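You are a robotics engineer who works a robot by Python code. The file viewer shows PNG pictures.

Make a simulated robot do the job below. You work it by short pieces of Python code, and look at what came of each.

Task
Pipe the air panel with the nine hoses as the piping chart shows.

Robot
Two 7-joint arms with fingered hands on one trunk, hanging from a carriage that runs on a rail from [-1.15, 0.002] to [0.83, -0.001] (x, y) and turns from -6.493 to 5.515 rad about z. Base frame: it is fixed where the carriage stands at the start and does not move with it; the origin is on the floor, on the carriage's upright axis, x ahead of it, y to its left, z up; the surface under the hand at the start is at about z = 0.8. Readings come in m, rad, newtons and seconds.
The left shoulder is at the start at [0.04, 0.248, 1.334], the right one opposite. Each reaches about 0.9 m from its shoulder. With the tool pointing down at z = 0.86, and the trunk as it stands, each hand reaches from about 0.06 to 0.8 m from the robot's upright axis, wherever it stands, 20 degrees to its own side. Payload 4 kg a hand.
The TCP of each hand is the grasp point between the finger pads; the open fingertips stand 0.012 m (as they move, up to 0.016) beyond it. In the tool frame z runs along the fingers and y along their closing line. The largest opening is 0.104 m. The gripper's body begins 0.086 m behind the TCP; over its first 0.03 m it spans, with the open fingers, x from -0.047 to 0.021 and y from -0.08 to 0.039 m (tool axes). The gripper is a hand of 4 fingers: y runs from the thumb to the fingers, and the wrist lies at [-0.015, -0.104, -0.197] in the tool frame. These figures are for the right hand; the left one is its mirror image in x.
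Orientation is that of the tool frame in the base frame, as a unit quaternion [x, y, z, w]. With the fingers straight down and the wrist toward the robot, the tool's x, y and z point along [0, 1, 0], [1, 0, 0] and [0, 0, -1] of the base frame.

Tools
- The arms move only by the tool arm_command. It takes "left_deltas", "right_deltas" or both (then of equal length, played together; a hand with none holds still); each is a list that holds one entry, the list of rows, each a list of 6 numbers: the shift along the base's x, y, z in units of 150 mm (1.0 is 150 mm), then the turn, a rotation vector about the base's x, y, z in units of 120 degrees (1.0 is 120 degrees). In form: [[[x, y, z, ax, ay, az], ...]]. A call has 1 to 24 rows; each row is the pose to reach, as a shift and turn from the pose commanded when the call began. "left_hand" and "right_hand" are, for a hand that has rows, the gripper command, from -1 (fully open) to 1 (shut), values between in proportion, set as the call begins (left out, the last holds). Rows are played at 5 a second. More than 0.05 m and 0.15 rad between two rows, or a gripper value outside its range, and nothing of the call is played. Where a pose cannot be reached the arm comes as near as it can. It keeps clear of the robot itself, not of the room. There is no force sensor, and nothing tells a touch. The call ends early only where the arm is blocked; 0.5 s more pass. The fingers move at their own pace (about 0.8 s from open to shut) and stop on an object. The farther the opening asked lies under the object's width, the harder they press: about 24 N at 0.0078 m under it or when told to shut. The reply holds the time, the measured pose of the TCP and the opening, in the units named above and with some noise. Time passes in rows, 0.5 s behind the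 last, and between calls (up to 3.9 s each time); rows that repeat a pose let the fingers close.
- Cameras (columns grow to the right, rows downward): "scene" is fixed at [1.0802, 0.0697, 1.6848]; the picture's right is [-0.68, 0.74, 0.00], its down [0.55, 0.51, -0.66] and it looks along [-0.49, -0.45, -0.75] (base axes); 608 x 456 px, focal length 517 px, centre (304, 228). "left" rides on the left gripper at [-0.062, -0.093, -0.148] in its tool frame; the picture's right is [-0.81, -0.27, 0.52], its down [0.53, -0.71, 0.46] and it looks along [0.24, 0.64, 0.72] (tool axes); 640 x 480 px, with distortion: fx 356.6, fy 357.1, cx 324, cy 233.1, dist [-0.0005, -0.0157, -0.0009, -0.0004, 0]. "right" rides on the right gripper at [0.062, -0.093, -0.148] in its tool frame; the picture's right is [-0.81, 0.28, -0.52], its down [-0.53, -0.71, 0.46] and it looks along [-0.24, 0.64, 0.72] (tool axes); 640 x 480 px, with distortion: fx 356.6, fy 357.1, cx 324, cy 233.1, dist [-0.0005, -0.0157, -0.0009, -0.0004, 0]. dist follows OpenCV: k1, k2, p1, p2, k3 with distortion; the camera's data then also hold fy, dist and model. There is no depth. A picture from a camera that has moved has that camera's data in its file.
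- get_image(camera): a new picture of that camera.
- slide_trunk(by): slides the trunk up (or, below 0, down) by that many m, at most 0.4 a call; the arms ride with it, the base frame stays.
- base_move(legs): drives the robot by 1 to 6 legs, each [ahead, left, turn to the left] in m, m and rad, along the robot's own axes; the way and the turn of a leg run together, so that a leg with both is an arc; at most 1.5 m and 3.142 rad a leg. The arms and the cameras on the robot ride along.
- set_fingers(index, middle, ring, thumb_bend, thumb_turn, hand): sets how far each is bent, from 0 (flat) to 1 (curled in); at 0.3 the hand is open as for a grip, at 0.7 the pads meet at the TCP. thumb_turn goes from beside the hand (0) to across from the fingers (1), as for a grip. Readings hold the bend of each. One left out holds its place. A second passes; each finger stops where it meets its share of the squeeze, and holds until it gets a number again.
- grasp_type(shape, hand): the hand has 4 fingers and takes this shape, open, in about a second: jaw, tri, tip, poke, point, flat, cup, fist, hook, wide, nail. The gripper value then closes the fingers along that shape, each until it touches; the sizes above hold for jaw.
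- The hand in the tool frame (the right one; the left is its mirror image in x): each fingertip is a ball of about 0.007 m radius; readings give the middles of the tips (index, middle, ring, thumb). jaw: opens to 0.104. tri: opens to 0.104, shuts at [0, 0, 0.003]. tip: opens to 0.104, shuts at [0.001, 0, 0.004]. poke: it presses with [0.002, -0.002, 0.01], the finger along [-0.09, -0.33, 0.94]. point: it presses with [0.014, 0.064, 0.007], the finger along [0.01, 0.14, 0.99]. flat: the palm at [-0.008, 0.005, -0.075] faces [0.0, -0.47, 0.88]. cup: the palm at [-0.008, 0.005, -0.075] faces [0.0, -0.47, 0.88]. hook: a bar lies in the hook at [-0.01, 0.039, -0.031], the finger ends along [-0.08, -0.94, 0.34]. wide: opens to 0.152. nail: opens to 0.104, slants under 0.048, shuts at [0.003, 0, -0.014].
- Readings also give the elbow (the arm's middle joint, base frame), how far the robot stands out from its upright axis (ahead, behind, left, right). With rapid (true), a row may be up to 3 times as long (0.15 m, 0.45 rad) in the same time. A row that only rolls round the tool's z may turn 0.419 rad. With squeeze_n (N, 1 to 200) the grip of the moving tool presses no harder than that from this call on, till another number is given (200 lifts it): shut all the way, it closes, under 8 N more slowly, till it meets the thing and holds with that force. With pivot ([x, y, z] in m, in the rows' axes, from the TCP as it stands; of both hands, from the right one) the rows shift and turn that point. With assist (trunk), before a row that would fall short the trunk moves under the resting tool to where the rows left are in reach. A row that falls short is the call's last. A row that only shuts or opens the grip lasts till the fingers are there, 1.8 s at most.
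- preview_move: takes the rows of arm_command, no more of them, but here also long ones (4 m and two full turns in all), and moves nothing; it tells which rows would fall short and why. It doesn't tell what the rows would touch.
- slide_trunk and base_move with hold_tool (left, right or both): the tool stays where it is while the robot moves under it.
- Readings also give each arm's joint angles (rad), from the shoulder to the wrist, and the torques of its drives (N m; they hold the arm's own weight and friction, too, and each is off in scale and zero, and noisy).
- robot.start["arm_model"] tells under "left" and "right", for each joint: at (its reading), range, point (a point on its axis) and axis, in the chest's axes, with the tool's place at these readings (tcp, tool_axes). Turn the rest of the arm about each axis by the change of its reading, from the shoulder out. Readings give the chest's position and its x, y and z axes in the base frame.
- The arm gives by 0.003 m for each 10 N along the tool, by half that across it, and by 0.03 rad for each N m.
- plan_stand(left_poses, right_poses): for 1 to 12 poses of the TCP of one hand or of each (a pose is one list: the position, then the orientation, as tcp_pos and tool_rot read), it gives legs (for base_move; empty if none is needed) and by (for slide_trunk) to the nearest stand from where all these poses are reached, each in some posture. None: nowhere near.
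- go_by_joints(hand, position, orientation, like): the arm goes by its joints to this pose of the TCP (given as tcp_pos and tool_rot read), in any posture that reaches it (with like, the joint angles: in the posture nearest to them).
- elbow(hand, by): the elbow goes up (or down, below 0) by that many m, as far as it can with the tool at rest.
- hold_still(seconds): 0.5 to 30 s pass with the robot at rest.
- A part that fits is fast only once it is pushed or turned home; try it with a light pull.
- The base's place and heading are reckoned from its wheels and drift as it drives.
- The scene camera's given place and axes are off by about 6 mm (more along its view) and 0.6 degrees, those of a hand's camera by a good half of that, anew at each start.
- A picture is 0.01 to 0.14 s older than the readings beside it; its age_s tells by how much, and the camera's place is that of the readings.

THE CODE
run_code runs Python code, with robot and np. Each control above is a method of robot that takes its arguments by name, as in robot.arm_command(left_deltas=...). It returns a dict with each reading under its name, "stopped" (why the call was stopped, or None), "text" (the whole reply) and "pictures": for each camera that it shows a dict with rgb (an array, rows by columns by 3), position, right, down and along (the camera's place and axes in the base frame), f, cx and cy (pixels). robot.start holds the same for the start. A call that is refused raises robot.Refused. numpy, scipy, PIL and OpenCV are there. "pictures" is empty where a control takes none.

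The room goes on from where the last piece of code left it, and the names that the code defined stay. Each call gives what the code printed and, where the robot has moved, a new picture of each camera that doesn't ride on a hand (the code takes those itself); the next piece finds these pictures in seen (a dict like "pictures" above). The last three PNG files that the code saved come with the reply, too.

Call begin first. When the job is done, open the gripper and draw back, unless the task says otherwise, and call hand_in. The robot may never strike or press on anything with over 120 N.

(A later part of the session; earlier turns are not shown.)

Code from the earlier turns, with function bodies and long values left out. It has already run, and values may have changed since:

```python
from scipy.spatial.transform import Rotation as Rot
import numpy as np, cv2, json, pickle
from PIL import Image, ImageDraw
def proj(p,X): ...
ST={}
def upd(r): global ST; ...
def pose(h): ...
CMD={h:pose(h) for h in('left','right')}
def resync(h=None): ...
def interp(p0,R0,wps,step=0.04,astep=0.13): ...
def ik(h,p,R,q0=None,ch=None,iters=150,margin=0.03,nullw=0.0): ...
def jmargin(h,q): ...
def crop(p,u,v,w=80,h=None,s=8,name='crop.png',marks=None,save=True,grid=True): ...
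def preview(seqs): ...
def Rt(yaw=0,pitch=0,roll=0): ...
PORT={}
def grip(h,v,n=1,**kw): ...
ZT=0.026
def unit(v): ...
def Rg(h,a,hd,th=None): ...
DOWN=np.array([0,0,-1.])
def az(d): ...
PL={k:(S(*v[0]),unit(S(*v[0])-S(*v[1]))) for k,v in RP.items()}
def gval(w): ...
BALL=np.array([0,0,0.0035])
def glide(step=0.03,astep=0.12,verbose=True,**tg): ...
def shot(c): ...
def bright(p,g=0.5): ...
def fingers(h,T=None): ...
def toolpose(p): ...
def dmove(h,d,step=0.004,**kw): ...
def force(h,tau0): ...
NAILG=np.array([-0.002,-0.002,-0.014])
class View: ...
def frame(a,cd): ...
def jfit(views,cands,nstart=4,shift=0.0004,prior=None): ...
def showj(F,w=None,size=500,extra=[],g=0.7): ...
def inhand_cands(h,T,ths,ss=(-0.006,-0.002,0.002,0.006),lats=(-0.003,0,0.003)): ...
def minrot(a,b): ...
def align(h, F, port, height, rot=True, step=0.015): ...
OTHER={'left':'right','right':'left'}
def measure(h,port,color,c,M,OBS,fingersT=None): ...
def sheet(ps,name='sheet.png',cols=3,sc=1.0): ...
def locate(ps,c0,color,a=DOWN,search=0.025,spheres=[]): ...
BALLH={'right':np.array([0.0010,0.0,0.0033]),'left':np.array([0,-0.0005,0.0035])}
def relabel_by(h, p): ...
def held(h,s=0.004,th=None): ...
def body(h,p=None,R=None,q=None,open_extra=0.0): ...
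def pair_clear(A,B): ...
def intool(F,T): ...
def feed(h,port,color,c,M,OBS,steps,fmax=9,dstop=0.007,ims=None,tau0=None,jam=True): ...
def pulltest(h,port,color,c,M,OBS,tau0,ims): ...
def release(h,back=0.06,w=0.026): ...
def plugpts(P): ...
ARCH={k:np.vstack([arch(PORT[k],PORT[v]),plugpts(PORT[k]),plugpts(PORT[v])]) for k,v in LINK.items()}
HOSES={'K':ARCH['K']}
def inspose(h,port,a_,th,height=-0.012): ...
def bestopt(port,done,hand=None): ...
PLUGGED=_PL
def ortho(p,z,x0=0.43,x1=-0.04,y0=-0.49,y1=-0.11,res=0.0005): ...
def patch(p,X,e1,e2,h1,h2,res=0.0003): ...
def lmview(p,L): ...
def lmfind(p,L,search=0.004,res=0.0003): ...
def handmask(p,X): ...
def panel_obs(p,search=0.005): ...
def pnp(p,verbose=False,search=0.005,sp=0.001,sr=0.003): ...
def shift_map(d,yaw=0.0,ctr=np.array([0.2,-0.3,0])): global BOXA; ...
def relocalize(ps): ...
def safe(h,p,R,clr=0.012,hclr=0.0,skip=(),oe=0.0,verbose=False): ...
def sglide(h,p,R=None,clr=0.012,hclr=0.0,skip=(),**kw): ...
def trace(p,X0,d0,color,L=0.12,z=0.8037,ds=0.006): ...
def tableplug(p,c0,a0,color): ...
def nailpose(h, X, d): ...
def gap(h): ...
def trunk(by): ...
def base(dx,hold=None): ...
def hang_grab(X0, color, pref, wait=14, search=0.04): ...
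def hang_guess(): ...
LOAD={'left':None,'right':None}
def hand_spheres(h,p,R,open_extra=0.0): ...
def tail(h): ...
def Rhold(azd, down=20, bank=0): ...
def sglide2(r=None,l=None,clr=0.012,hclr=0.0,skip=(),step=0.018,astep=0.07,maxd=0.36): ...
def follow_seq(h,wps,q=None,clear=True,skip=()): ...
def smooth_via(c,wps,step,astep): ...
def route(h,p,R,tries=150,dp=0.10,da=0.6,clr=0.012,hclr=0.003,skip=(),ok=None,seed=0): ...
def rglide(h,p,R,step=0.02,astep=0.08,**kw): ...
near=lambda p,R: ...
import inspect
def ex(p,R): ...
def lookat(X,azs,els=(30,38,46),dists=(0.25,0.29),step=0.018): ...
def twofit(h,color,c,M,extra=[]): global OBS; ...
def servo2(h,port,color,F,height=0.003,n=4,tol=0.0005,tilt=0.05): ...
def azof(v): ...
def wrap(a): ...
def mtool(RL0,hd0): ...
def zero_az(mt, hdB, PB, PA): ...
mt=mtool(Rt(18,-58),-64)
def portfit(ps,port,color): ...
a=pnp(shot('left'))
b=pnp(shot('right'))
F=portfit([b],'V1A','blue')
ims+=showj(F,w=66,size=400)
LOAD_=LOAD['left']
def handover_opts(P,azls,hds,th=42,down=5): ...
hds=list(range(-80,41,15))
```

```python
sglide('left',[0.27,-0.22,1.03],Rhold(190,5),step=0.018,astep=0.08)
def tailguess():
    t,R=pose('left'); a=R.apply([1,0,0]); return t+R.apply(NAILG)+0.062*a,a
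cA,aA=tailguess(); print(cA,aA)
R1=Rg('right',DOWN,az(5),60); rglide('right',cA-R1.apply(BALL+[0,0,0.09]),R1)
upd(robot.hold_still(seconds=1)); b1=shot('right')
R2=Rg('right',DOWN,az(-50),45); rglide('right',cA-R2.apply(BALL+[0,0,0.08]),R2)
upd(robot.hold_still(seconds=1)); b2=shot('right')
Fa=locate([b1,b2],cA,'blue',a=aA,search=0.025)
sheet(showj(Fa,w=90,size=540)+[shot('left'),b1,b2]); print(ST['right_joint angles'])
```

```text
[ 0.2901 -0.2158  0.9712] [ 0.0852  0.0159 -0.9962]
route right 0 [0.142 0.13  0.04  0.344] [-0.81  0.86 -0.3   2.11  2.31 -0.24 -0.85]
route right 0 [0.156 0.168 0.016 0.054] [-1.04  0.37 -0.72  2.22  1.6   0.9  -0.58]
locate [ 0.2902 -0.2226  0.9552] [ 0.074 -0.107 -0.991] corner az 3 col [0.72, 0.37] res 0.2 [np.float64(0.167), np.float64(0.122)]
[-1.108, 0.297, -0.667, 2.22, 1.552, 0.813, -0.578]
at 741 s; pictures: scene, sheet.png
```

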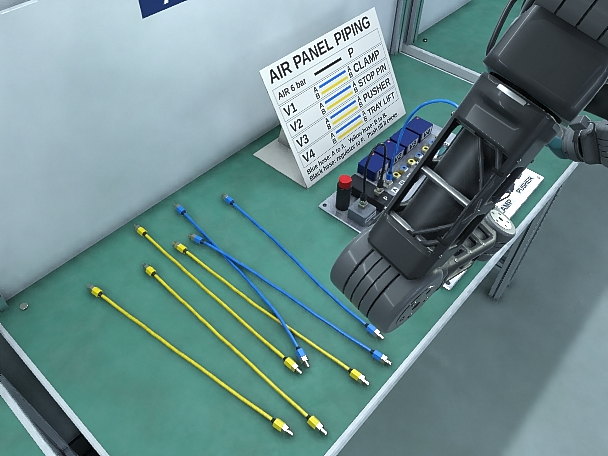

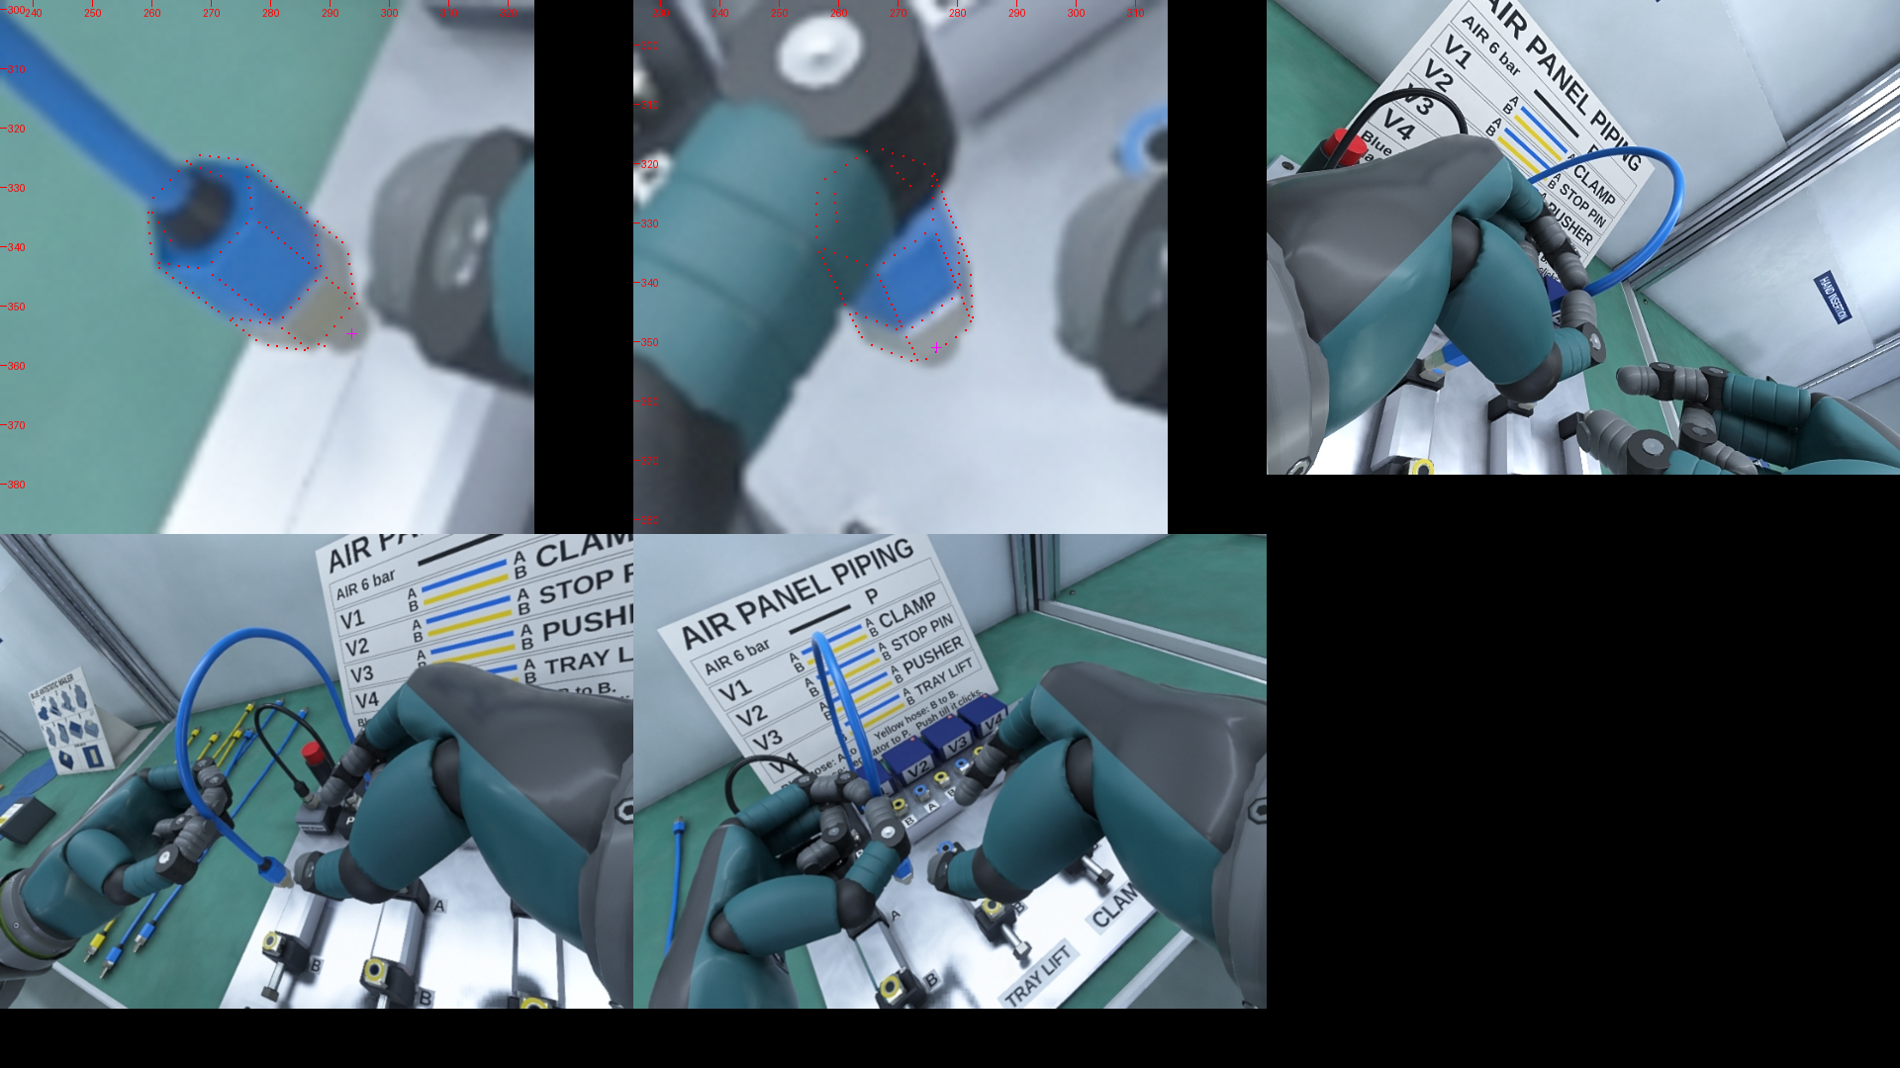

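```python
def grabpose(h,F,pref,s=-0.005,th=None):
    a=F['a']; cds=[Rot.from_rotvec(a*k*np.pi/3).apply(F['cd']) for k in range(6)]
    hd=max(cds,key=lambda d:d@az(pref)); R=Rg(h,a,hd,th); return F['c']+s*a-R.apply(BALLH[h]),R,azof(hd)
LOAD['left']=None
for th in (38,45,50):
    p,R,hd=grabpose('right',Fa,-50,th=th); wp=[(p-R.apply([0,0,0.025]),R),(p,R)]
    f=follow_seq('right',wp); pv=preview({'right':interp(*CMD['right'],wp,0.03,0.12)})
    print(th,round(hd),None if f is None else (f[0].round(2),f[1].round(3)),pv[0],'' if pv[0] else pv[1][:200])
```

```text
38 -57 (array([-0.75,  0.21, -0.8 ,  1.92,  1.67,  1.03, -0.5 ]), array([0.102, 0.137, 0.008, 0.187])) True 
45 -57 (array([-0.74,  0.25, -0.81,  1.86,  1.56,  1.01, -0.29]), array([0.096, 0.136, 0.015, 0.199])) True 
50 -57 (array([-0.72,  0.26, -0.83,  1.82,  1.47,  1.01, -0.14]), array([0.092, 0.136, 0.017, 0.209])) True
at 741 s; pictures: scene
```

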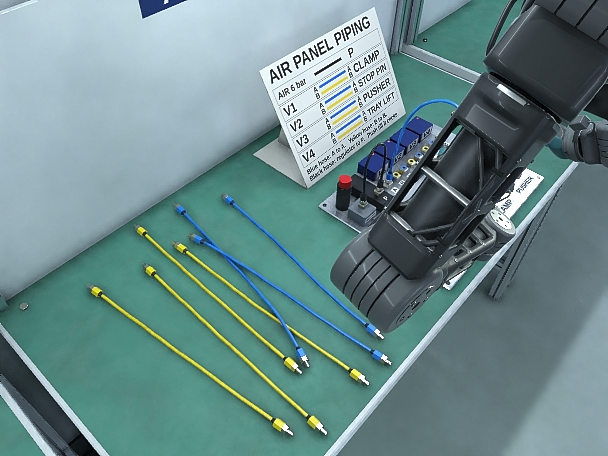

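```python
def grab2(h,F,pref,s=-0.005,th=45,sq=10):
    p,R,hd=grabpose(h,F,pref,s,th)
    glide(**{h:(p-R.apply([0,0,0.025]),R)},step=0.018,verbose=False)
    v=shot(h); relabel_by(h,v)
    glide(**{h:(p,R)},step=0.012,verbose=False)
    p0=shot(h); e=toolpose(p0)[0]-p; print('pose err',(e*1000).round(1))
    if np.linalg.norm(e)>0.0012: dmove(h,-e); p0=shot(h)
    l0=shot(OTHER[h]); grip(h,1.0,n=4,squeeze_n=sq); p1=shot(h); l1=shot(OTHER[h]); print('hd',round(hd),'gap',gap(h))
    return [crop(bright(x,0.7),325,300,120,120,4,save=False) for x in(p0,p1)]+[crop(bright(x,0.7),*proj(x,F['c']),120,120,4,save=False) for x in(l0,l1)]
print(ST['right_opening'])
ims=grab2('right',Fa,-50); sheet(ims,cols=4)
```

```text
0.0315
pose err [ 1.3  0.3 -1.1]
hd -57 gap 24.3
at 746 s; pictures: scene, sheet.png
```

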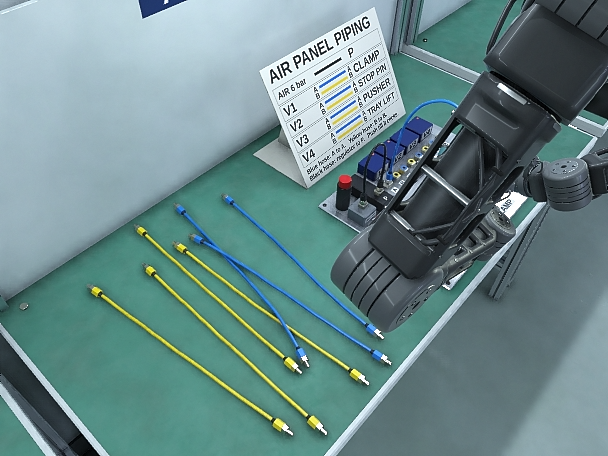

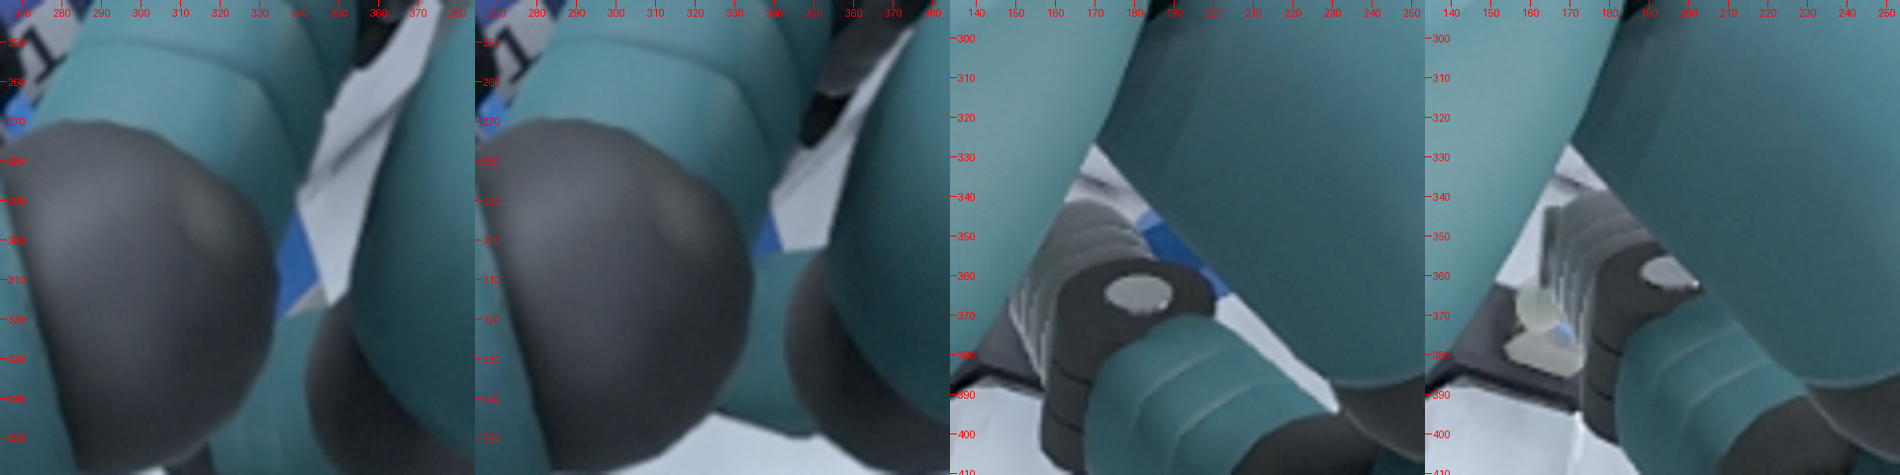

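```python
grip('left',gval(0.035),n=3)
t,R=CMD['left']; glide(left=(t+R.apply([0,0,-0.07]),R),step=0.015,verbose=False)
print(gap('right'))
a=shot('left'); b=shot('right'); sheet([a,b],cols=2)
ct,at=held('right',0.005,45)
for hd in (-20,0,10,20,30):
    Rc=Rg('right',DOWN,az(hd),45); p=PORT['CA']+[0,0,0.02+ZT]-Rc.apply(ct)
    f=follow_seq('right',[(p,Rc)]); print(hd,None if f is None else (f[0].round(2),f[1].round(3)))
```

```text
24.3
-20 (array([-0.54,  0.92, -0.64,  1.87,  1.8 ,  0.36, -0.18]), array([0.043, 0.134, 0.074, 0.405]))
0 (array([-0.19,  1.1 , -0.97,  1.79,  1.15,  0.23,  0.49]), array([0.043, 0.133, 0.071, 0.409]))
10 (array([ 0.16,  1.16, -1.33,  1.74,  0.78,  0.27,  0.89]), array([0.043, 0.133, 0.073, 0.412]))
20 (array([ 0.49,  1.15, -1.67,  1.68,  0.48,  0.34,  1.2 ]), array([0.043, 0.133, 0.069, 0.412]))
30 (array([ 0.73,  1.1 , -1.9 ,  1.62,  0.25,  0.42,  1.41]), array([0.043, 0.132, 0.067, 0.412]))
at 750 s; pictures: scene, sheet.png
```

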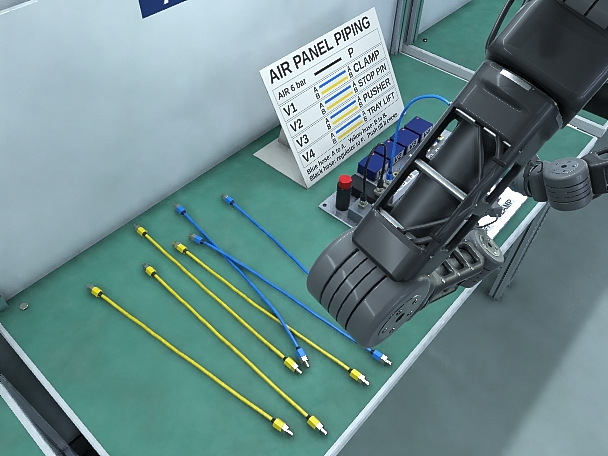

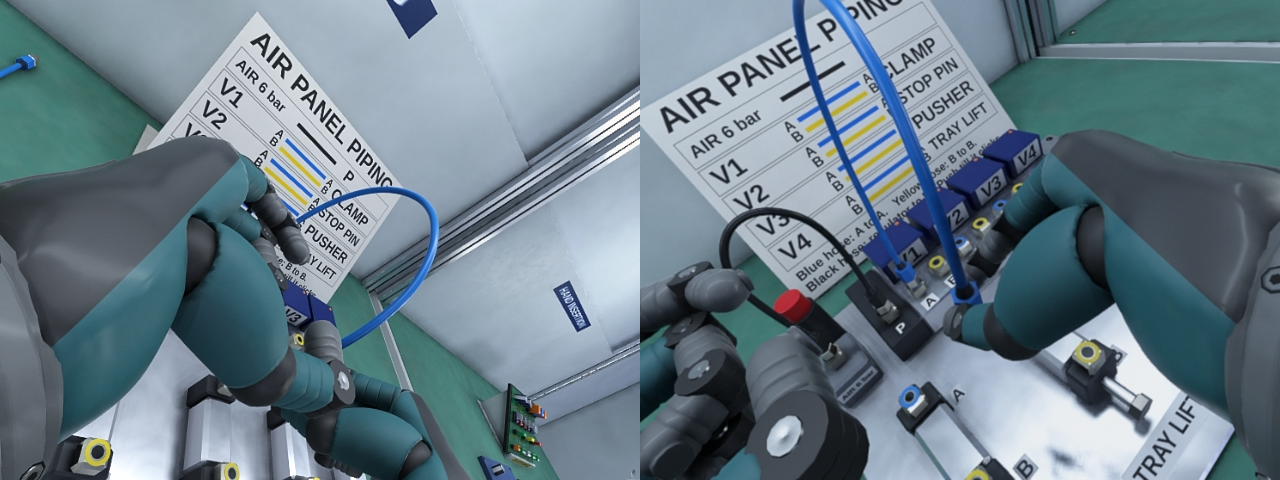

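```python
Rc=Rg('right',DOWN,az(20),45); c0=PORT['CA']+[0,0,0.015+ZT]
rglide('right',c0+[0,0,0.05]-Rc.apply(ct),Rc,step=0.015,astep=0.07)
sglide('right',c0-Rc.apply(ct),Rc,step=0.015); print(gap('right'),ST['right_joint angles'])
X=PORT['CA']+[0,0,0.015]
v1=lookat(X,[10,0],els=(25,32,40),dists=(0.24,0.28)); v2=lookat(X,[65,55],els=(25,32,40),dists=(0.24,0.28)); vr=pnp(shot('right'),verbose=True); T=toolpose(vr)
Fj=jfit([View(x,c0,'blue',fingers('right',T)) for x in(v1,v2,vr)],inhand_cands('right',T,range(26,70,8)))
print(((Fj['tip']-PORT['CA'])*1000).round(1),Fj['a'].round(3),Fj['each']); IT=intool(Fj,T); print(IT[0]*1000,IT[1][:,2],gap('right'))
sheet(showj(Fj,w=90,size=540,extra=[PORT['CA']])+[v1,v2,vr])
```

```text
route right 0 [0.088 0.132 0.066 0.402] [ 0.54  1.26 -1.67  1.84  0.46  0.27  1.24]
23.9 [-0.435, 0.768, -0.339, 1.66, 1.908, -0.607, -0.719]
look left (np.int64(10), 40, 0.24, (420, 370), -60) 1.22
pnp 15 d [-0.8  0.3  1.1  0.3 -2.   1.1] rms 0.12
look left (np.int64(65), 25, 0.24, (420, 370), -40) 0.97
pnp 11 d [-0.9 -0.7 -0.3 -4.  -1.5  0.6] rms 0.12
pnp 16 d [ 0.7 -0.2 -0.3  2.2  0.8 -1.6] rms 0.12
[ 0.1 -0.9 14.3] [ 0.042  0.016 -0.999] [np.float64(0.224), np.float64(0.114), np.float64(0.16)]
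[-4.105  -1.2861  5.8451] [-0.6793 -0.001   0.7338] 22.5
at 767 s; pictures: scene, sheet.png
```

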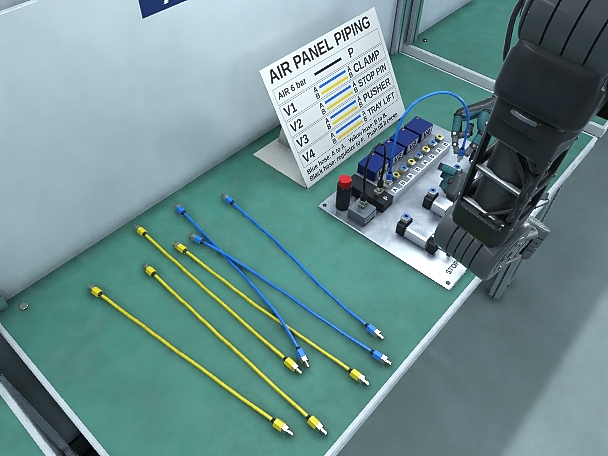

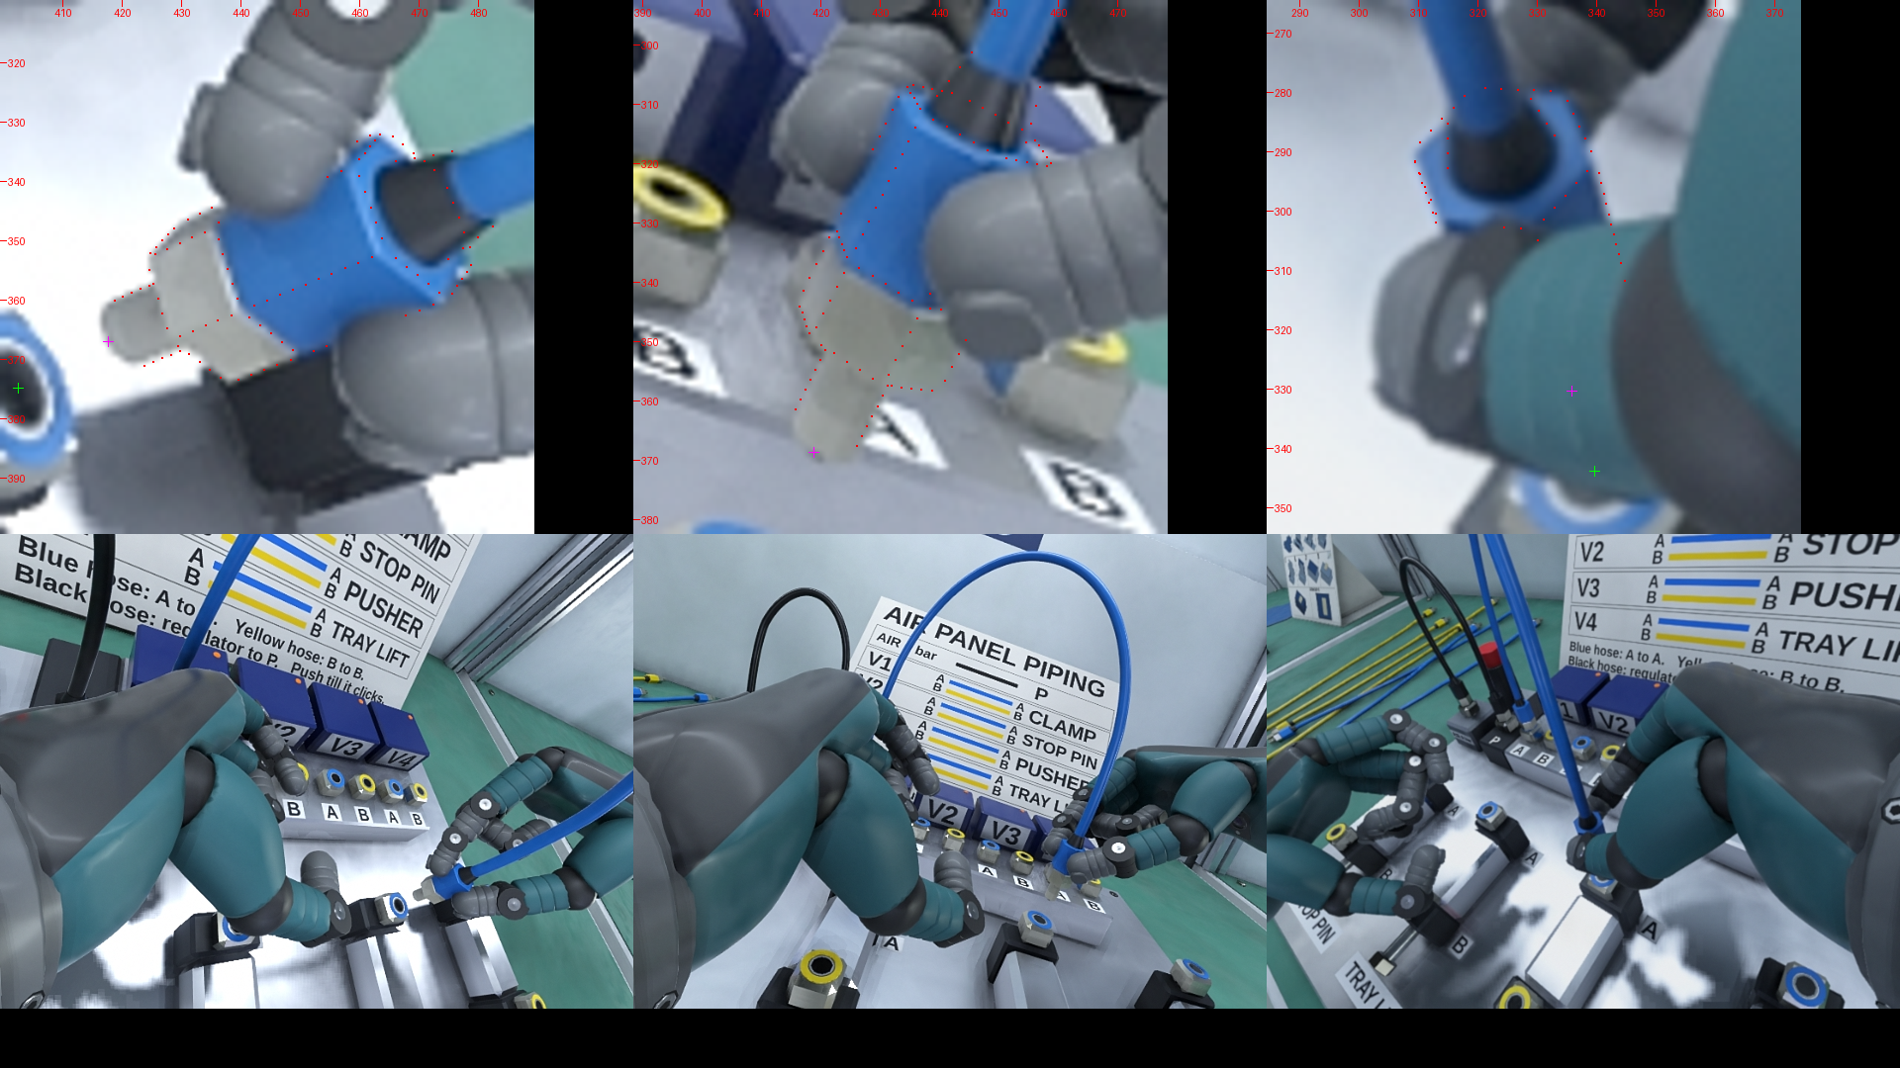

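```python
OBS=v2
Fs=servo2('right','CA','blue',Fj)
ims=showj(Fs,w=66,size=400,extra=[PORT['CA']]); tau0=np.array(ST['right_joint torques'])
e=Fs['tip']-PORT['CA']
if np.linalg.norm(e[:2])<0.0009:
    c,M,F=feed('right','CA','blue',Fs['c'],Fs['M'],OBS,[e[2]+0.002,0.002,0.003,0.003],dstop=0.0055,ims=ims,tau0=tau0); print(F['jam'])
sheet(ims,cols=4)
```

```text
servo [0.7 0.9 2.7] [ 0.036  0.037 -0.999] [0.137 0.169] in tool [-4.3 -1.3  6.3] [-0.68 -0.02  0.73] 22.5
servo [-0.6 -0.4  3.3] [ 0.002  0.005 -1.   ] [0.136 0.165] in tool [-4.2 -1.4  6.2] [-0.67 -0.02  0.74] 22.5
servo [-0.2 -1.3  1.8] [-0.018  0.003 -1.   ] [0.146 0.174] in tool [-4.4 -1.2  6.4] [-0.69 -0.03  0.72] 22.5
servo [0.3 1.2 2.7] [-0.008  0.019 -1.   ] [0.15  0.166] in tool [-4.3 -1.3  6.5] [-0.68 -0.04  0.73] 22.5
at 770 s; pictures: scene, sheet.png
```

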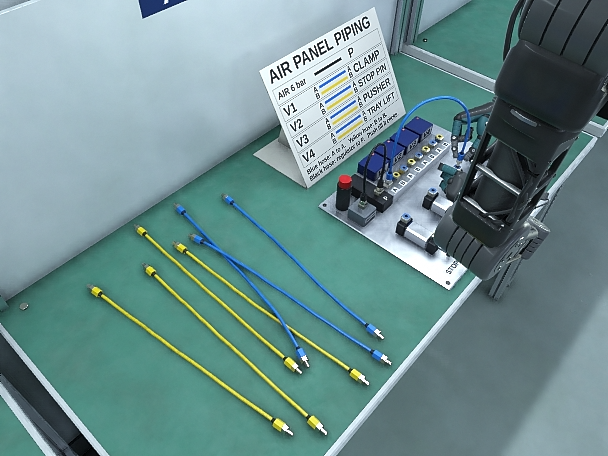

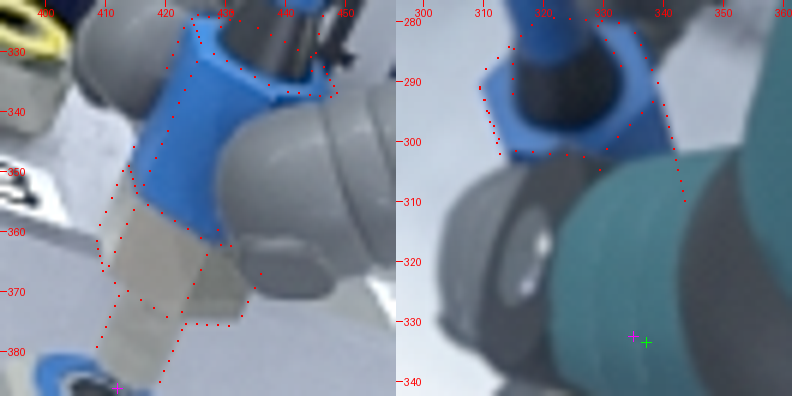

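```python
def servo2(h,port,color,F,height=0.003,n=6,tol=0.0007,tilt=0.06):
    for k in range(n):
        e=F['tip']-PORT[port]-[0,0,height]; tl=np.linalg.norm(F['a'][:2])
        if np.linalg.norm(e[:2])<tol and abs(e[2])<0.0016 and tl<tilt*1.4: break
        if tl>tilt: c,M=align(h,F,port,height)
        else:
            d=-e*(1 if np.linalg.norm(e)>0.003 else 0.6); dmove(h,d); c,M=F['c']+d,F['M']
        F=twofit(h,color,c,M); it=intool(F,F['T'])
        print('servo',((F['tip']-PORT[port])*1000).round(1),F['a'].round(3),np.round(F['each'],3),'in tool',(it[0]*1000).round(1),it[1][:,2].round(2),gap(h))
    return F
def enter(h,port,color,F,ims):
    global tau0
    Fs=servo2(h,port,color,F); ims+=showj(Fs,w=76,size=400,extra=[PORT[port]]); tau0=np.array(ST[h+'_joint torques'])
    e=Fs['tip']-PORT[port]
    if np.linalg.norm(e[:2])>0.001: print('not centred'); return Fs['c'],Fs['M'],None
    return feed(h,port,color,Fs['c'],Fs['M'],OBS,[e[2]+0.002,0.002,0.003,0.003],dstop=0.0055,ims=ims,tau0=tau0)
def home(h,port,color,c,M,ims):
    grip(h,1.0,n=2,squeeze_n=17)
    c,M,F=feed(h,port,color,c,M,OBS,[0.003]*6,fmax=19,dstop=0.0118,ims=ims,tau0=tau0,jam=False)
    ok=F['depth']>0.011 and pulltest(h,port,color,c,M,OBS,tau0,ims); print('holds',ok)
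    if ok: PLUGGED.add(port)
    return c,M,ok
ims=[]; c,M,F=enter('right','CA','blue',Fs,ims)
if F and not F['jam'] and F['depth']>0.0045: c,M,ok=home('right','CA','blue',c,M,ims)
sheet(ims,cols=5)
```

```text
servo [0.  0.3 2.6] [-0.016  0.004 -1.   ] [0.147 0.171] in tool [-4.4 -1.1  6.5] [-0.69 -0.03  0.73] 22.5
nom 2.0 depth 1.5 lat -0.1 a [-0.02  0.01 -1.  ] F [-0.3  0.2  0.7] gap 22.5 sc 0.15
nom 4.0 depth 3.0 lat 0.2 a [ 0.01  0.03 -1.  ] F [ 0.1  0.4 -0. ] gap 22.7 sc 0.15
nom 7.0 depth 4.0 lat 0.1 a [-0.    0.02 -1.  ] F [-0.6  0.4  3.6] gap 22.3 sc 0.14
nom 10.0 depth 6.6 lat 0.4 a [-0.02  0.04 -1.  ] F [-1.3  0.4  5. ] gap 22.3 sc 0.15
nom 9.6 depth 7.6 lat 0.0 a [-0.05  0.07 -1.  ] F [-0.3  1.2  9.5] gap 21.9 sc 0.15
nom 12.6 depth 8.8 lat 0.2 a [-0.06  0.09 -0.99] F [-0.2  1.7 12.3] gap 22.4 sc 0.14
nom 15.6 depth 9.7 lat 0.3 a [-0.04  0.1  -0.99] F [-1.7  2.  16. ] gap 22.3 sc 0.17
nom 18.6 depth 10.1 lat 1.1 a [-0.02  0.08 -1.  ] F [-2.5  2.8 19.3] gap 22.4 sc 0.17
holds False
at 776 s; pictures: scene, sheet.png
```

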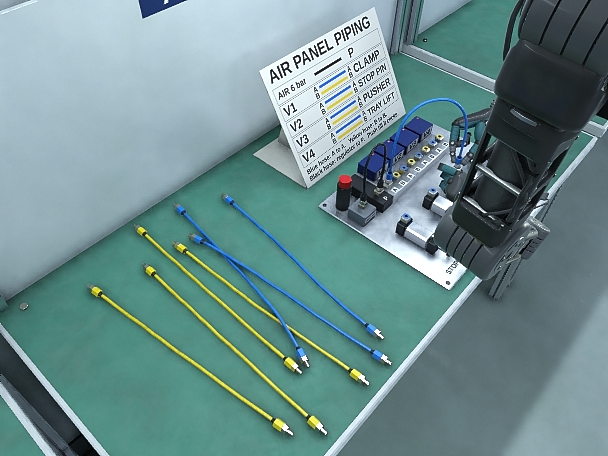

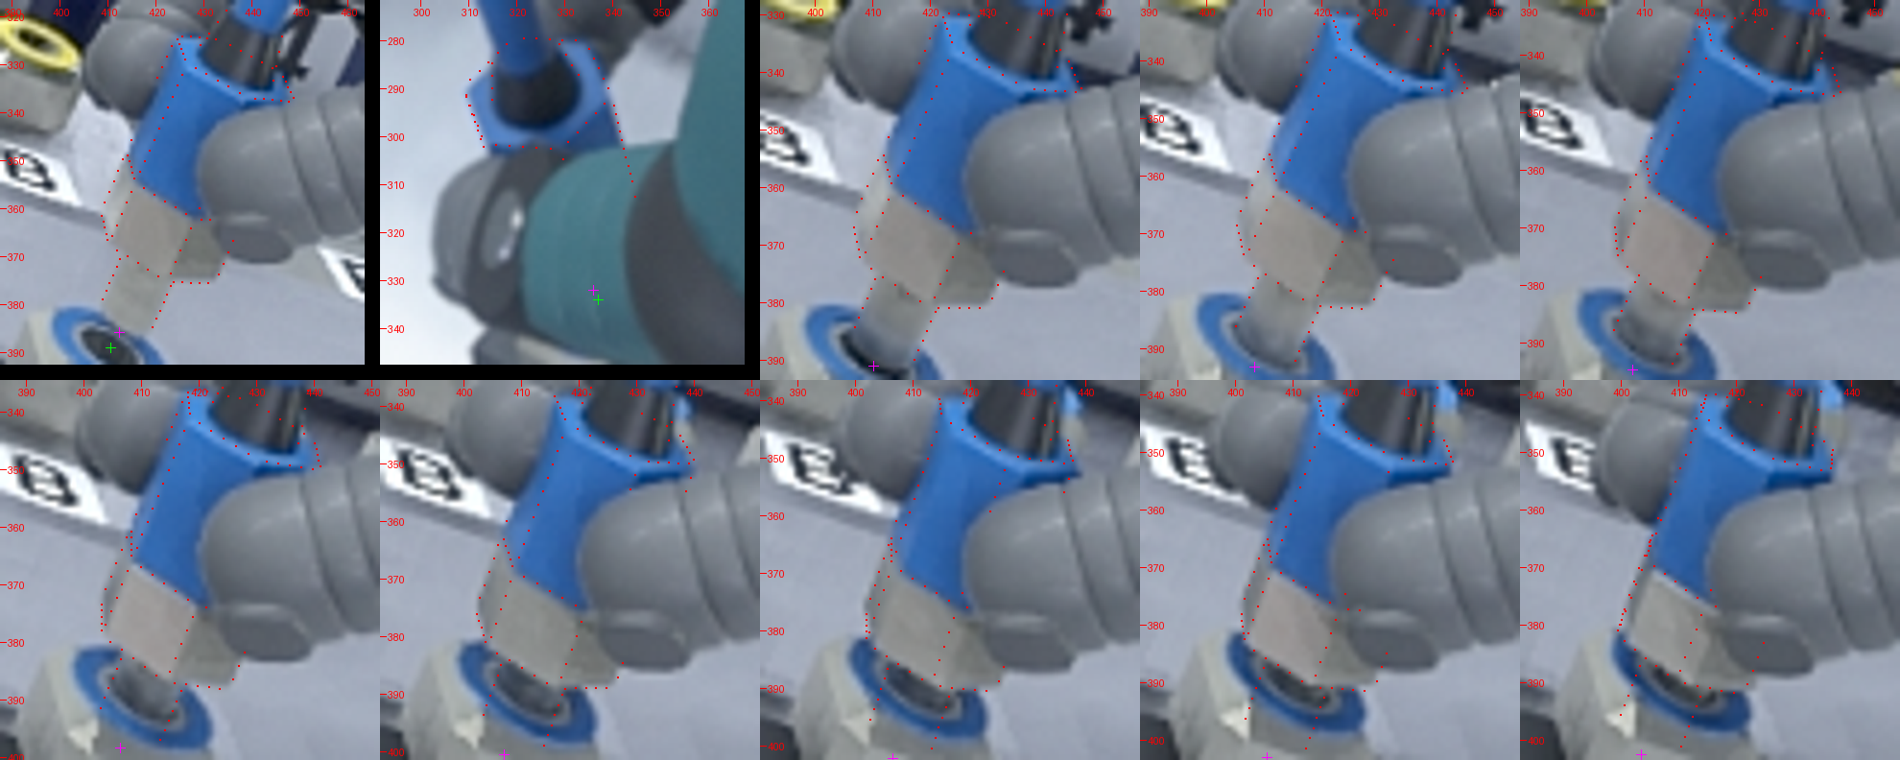

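```python
ims=[]
dmove('right',[-0.0006,0.002,0])
c,M,F=feed('right','CA','blue',c,M,OBS,[0,0.002,0.002],fmax=24,dstop=0.0118,ims=ims,tau0=tau0,jam=False)
sheet(ims,cols=4)
```

```text
nom 10.1 depth 12.8 lat -1.0 a [-0.06  0.06 -1.  ] F [-0.1  0.  12.9] gap 22.8 sc 0.15
at 776 s; pictures: scene, sheet.png
```

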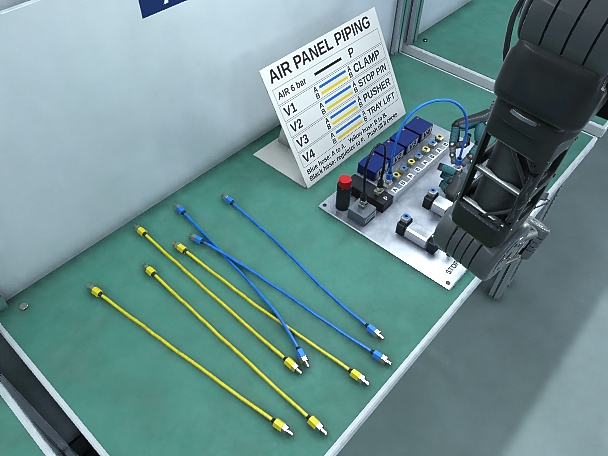

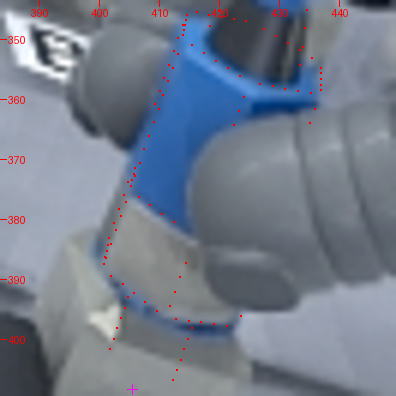

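```python
ims=[]; ok=pulltest('right','CA','blue',c,M,OBS,tau0,ims); print(ok)
assert ok
PLUGGED.add('CA'); release('right'); grip('right',gval(0.032),squeeze_n=10)
def home(h,port,color,c,M,ims,fmax=21):
    grip(h,1.0,n=2,squeeze_n=17); Fo=force(h,tau0); F=None
    for k in range(9):
        d=np.r_[np.clip(Fo[:2]*0.0005,-0.0015,0.0015),-0.003 if Fo[2]<fmax-3 else 0]
        dmove(h,d); F=measure(h,port,color,c,M,OBS); c,M=F['c'],F['M']; Fo=force(h,tau0)
        print(f"home depth {F['depth']*1000:.1f} a {F['a'].round(2)} F {Fo.round(1)} gap {gap(h)} sc {F['each'][0]:.2f}")
        if F['depth']>0.0116 or gap(h)<17: break
    ims+=showj(F,w=66,size=400)
    ok=F['depth']>0.011 and pulltest(h,port,color,c,M,OBS,tau0,ims); print('holds',ok)
    if ok: PLUGGED.add(port)
    return c,M,ok
a=pnp(shot('left')); b=pnp(shot('right')); s=shot('scene')
def overlay(p,curves):
    im=Image.fromarray(p['rgb']); d=ImageDraw.Draw(im)
    for H in curves:
        for X_ in H:
            if np.dot(X_-p['position'],p['along'])>0.03:
                u,v=proj(p,X_); d.ellipse([u-1.5,v-1.5,u+1.5,v+1.5],fill=(255,0,0))
    return im
sheet([overlay(x,[ARCH['V1A'],HOSES['K']]) for x in(a,b,s)]+ims)
```

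```text
pull [-0.9 -2.9 -5.5] depth 13.9
True
at 783 s; pictures: scene, sheet.png
```

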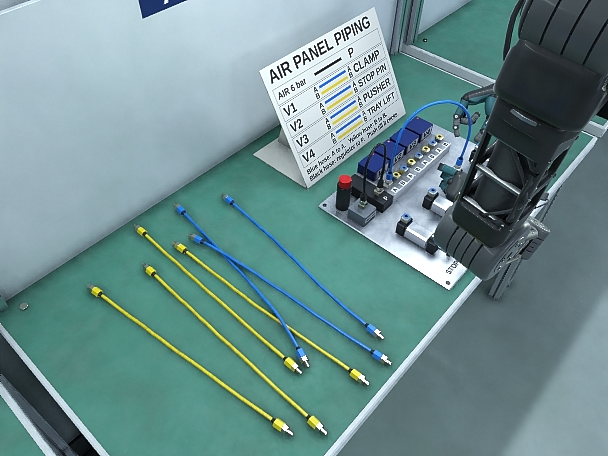

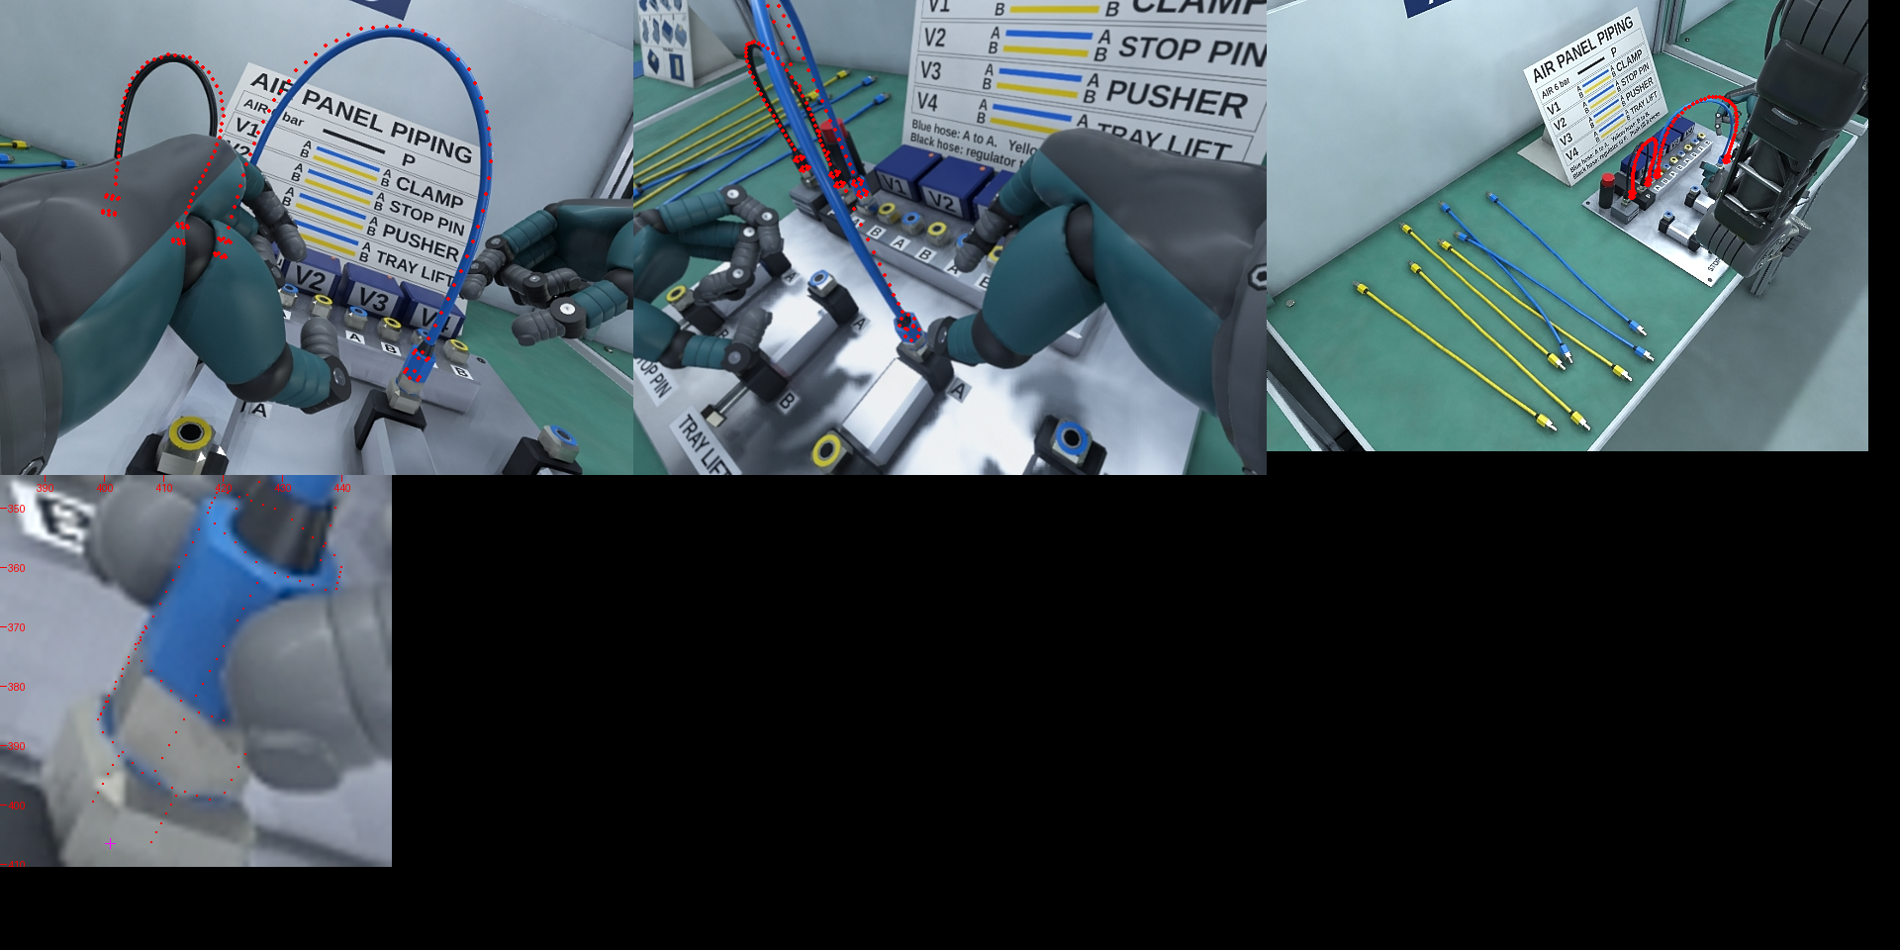

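```python
HOSES['V1A']=ARCH['V1A']
def trunk(by,hold=None):
    upd(robot.slide_trunk(by=float(by),**({'hold_tool':hold} if hold else {}))); resync(); print('trunk',ST['chest position'],ST['stopped'] if 'stopped' in ST else '')
RP=Rg('right',DOWN,az(5),58)
t,R=CMD['right']; sglide('right',t+[-0.05,0,0.08],None,hclr=0.003)
rglide('right',[0.10,-0.42,1.18],RP,step=0.03,astep=0.12,hclr=0.015)
t,R=CMD['left']; sglide('left',t+[0.12,0.02,0.08],None,hclr=0.008)
c0,a0=PL['y3f']; pn,Rn=nailpose('left',c0-0.078*a0,-a0); print(pn,Rn.as_matrix().round(2))
rglide('left',[pn[0]-0.136,-0.42,1.10],Rn,step=0.03,astep=0.12,hclr=0.015)
base(0.467-ST['chest position'][0])
trunk(1.32-ST['chest position'][2],'right')
print(CMD['left'][0],CMD['right'][0],ST['left_joint angles'],ST['right_joint angles'],ST['left_elbow'] if 'left_elbow' in ST else [k for k in ST])
```

```text
route right 0 [0.167 0.085 0.189 0.412] [-0.47  1.07  0.09  2.1   1.89 -0.59  0.16]
[ 0.8061 -0.5353  0.7922] [[-0.02 -1.   -0.  ]
 [-1.    0.02 -0.  ]
 [ 0.    0.   -1.  ]]
route left 0 [0.125 0.078 0.329 0.44 ] [ 1.38  1.34 -1.83  1.77 -0.99  0.96  1.65]
base [0.466, -0.0008, 1.4654] [0.464, -0.0013, -1.561]
trunk [0.4666, -0.0021, 1.3225] None
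[ 0.8082 -0.4193  0.9557] [ 0.2371 -0.4212  1.1822] [1.761, 1.3, -2.258, 1.78, -0.873, 0.906, 1.597] [-0.808, 1.309, 0.73, 2.285, 2.033, -0.618, 0.473] [1.0233, -0.1461, 1.3241]
at 800 s; pictures: scene
```

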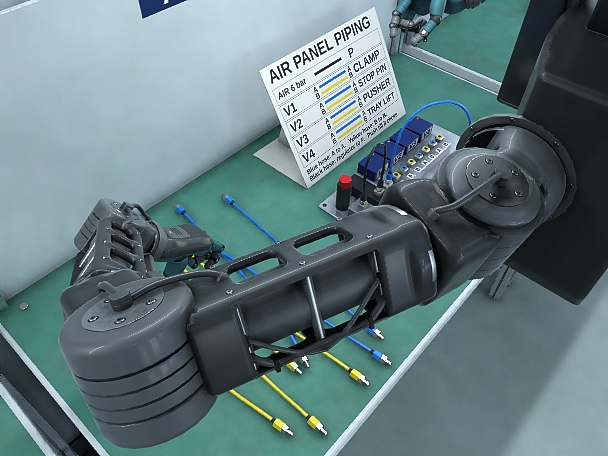

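```python
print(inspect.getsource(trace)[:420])
def aimpick(key,color,back=0.078,hgt=0.05):
    c0,a0=PL[key+'f']; pn,Rn=nailpose('left',c0-back*a0,-a0)
    grip('left',gval(0.018),squeeze_n=5)
    sglide('left',pn+[0,0,hgt],Rn); upd(robot.hold_still(seconds=0.5)); p=shot('left')
    F=tableplug(p,c0,a0,color); tr=trace(p,F['c']-0.024*F['a'],-F['a'],color,L=0.09)
    s=np.linalg.norm(tr[:,:2]-F['c'][:2],axis=1); i=np.argmin(abs(s-back)); X=tr[i,:3]; d=unit(tr[min(i+2,len(tr)-1),:3]-tr[i-2,:3])
    print('plug',F['c'],F['a'].round(2),F['each'],'pinch',X,d.round(2),'width',tr[:,3].round(1))
    im=overlay(p,[tr[:,:3],[F['c']]]); u,v=proj(p,X); ImageDraw.Draw(im).ellipse([u-4,v-4,u+4,v+4],outline=(255,0,255))
    return X,d,im
Xp,dp,im=aimpick('y3','yellow'); sheet([im],cols=1); print(gap('left'))
```

```text
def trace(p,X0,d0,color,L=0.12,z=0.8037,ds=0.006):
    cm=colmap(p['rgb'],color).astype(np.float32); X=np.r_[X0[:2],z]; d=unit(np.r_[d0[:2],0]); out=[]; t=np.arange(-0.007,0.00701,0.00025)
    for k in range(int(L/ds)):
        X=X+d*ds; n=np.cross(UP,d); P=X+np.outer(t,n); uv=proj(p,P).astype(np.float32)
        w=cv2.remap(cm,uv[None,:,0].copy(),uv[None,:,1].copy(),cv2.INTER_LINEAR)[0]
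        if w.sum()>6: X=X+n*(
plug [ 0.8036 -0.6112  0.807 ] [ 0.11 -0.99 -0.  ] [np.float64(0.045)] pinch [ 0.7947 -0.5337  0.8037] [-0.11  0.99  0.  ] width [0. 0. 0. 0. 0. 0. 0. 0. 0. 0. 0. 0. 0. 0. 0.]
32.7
at 805 s; pictures: scene, sheet.png
```

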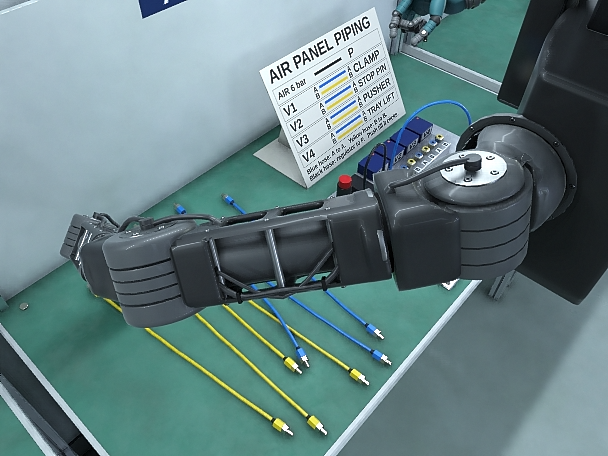

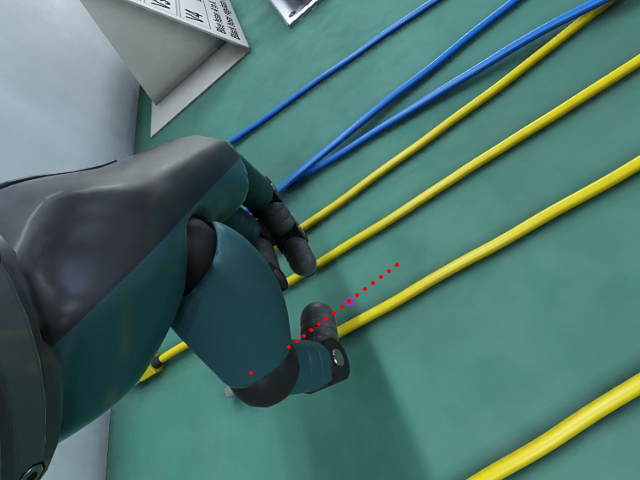

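```python
def aimpick(key,color,back=0.078,off=(-0.055,-0.03,0.05)):
    c0,a0=PL[key+'f']; pn,Rn=nailpose('left',c0-back*a0,-a0)
    if abs(gap('left')-32.7)>2: grip('left',gval(0.018),squeeze_n=5)
    sglide('left',pn+np.array(off),Rn); upd(robot.hold_still(seconds=0.5)); p=shot('left')
    F=tableplug(p,c0,a0,color); tr=trace(p,F['c']-0.024*F['a'],-F['a'],color,L=0.09)
    s=np.linalg.norm(tr[:,:2]-F['c'][:2],axis=1); i=np.argmin(abs(s-back)); X=tr[i,:3]; d=unit(tr[min(i+2,len(tr)-1),:3]-tr[i-2,:3])
    print('plug',F['c'],F['a'].round(2),F['each'],'pinch',X,d.round(2),'width',tr[:,3].round(1))
    im=overlay(p,[tr[:,:3],[F['c']]]); u,v=proj(p,X); ImageDraw.Draw(im).ellipse([u-4,v-4,u+4,v+4],outline=(255,0,255))
    return X,d,im
Xp,dp,im=aimpick('y3','yellow'); sheet([im],cols=1); print(gap('left'))
```

```text
plug [ 0.8059 -0.607   0.8069] [-0.02 -1.   -0.01] [np.float64(0.246)] pinch [ 0.8073 -0.529   0.8037] [0.02 1.   0.  ] width [6.8 6.6 6.6 6.5 6.5 6.5 6.6 6.4 6.4 6.4 6.3 6.4 6.3 6.4 6.3]
32.7
at 807 s; pictures: scene, sheet.png
```

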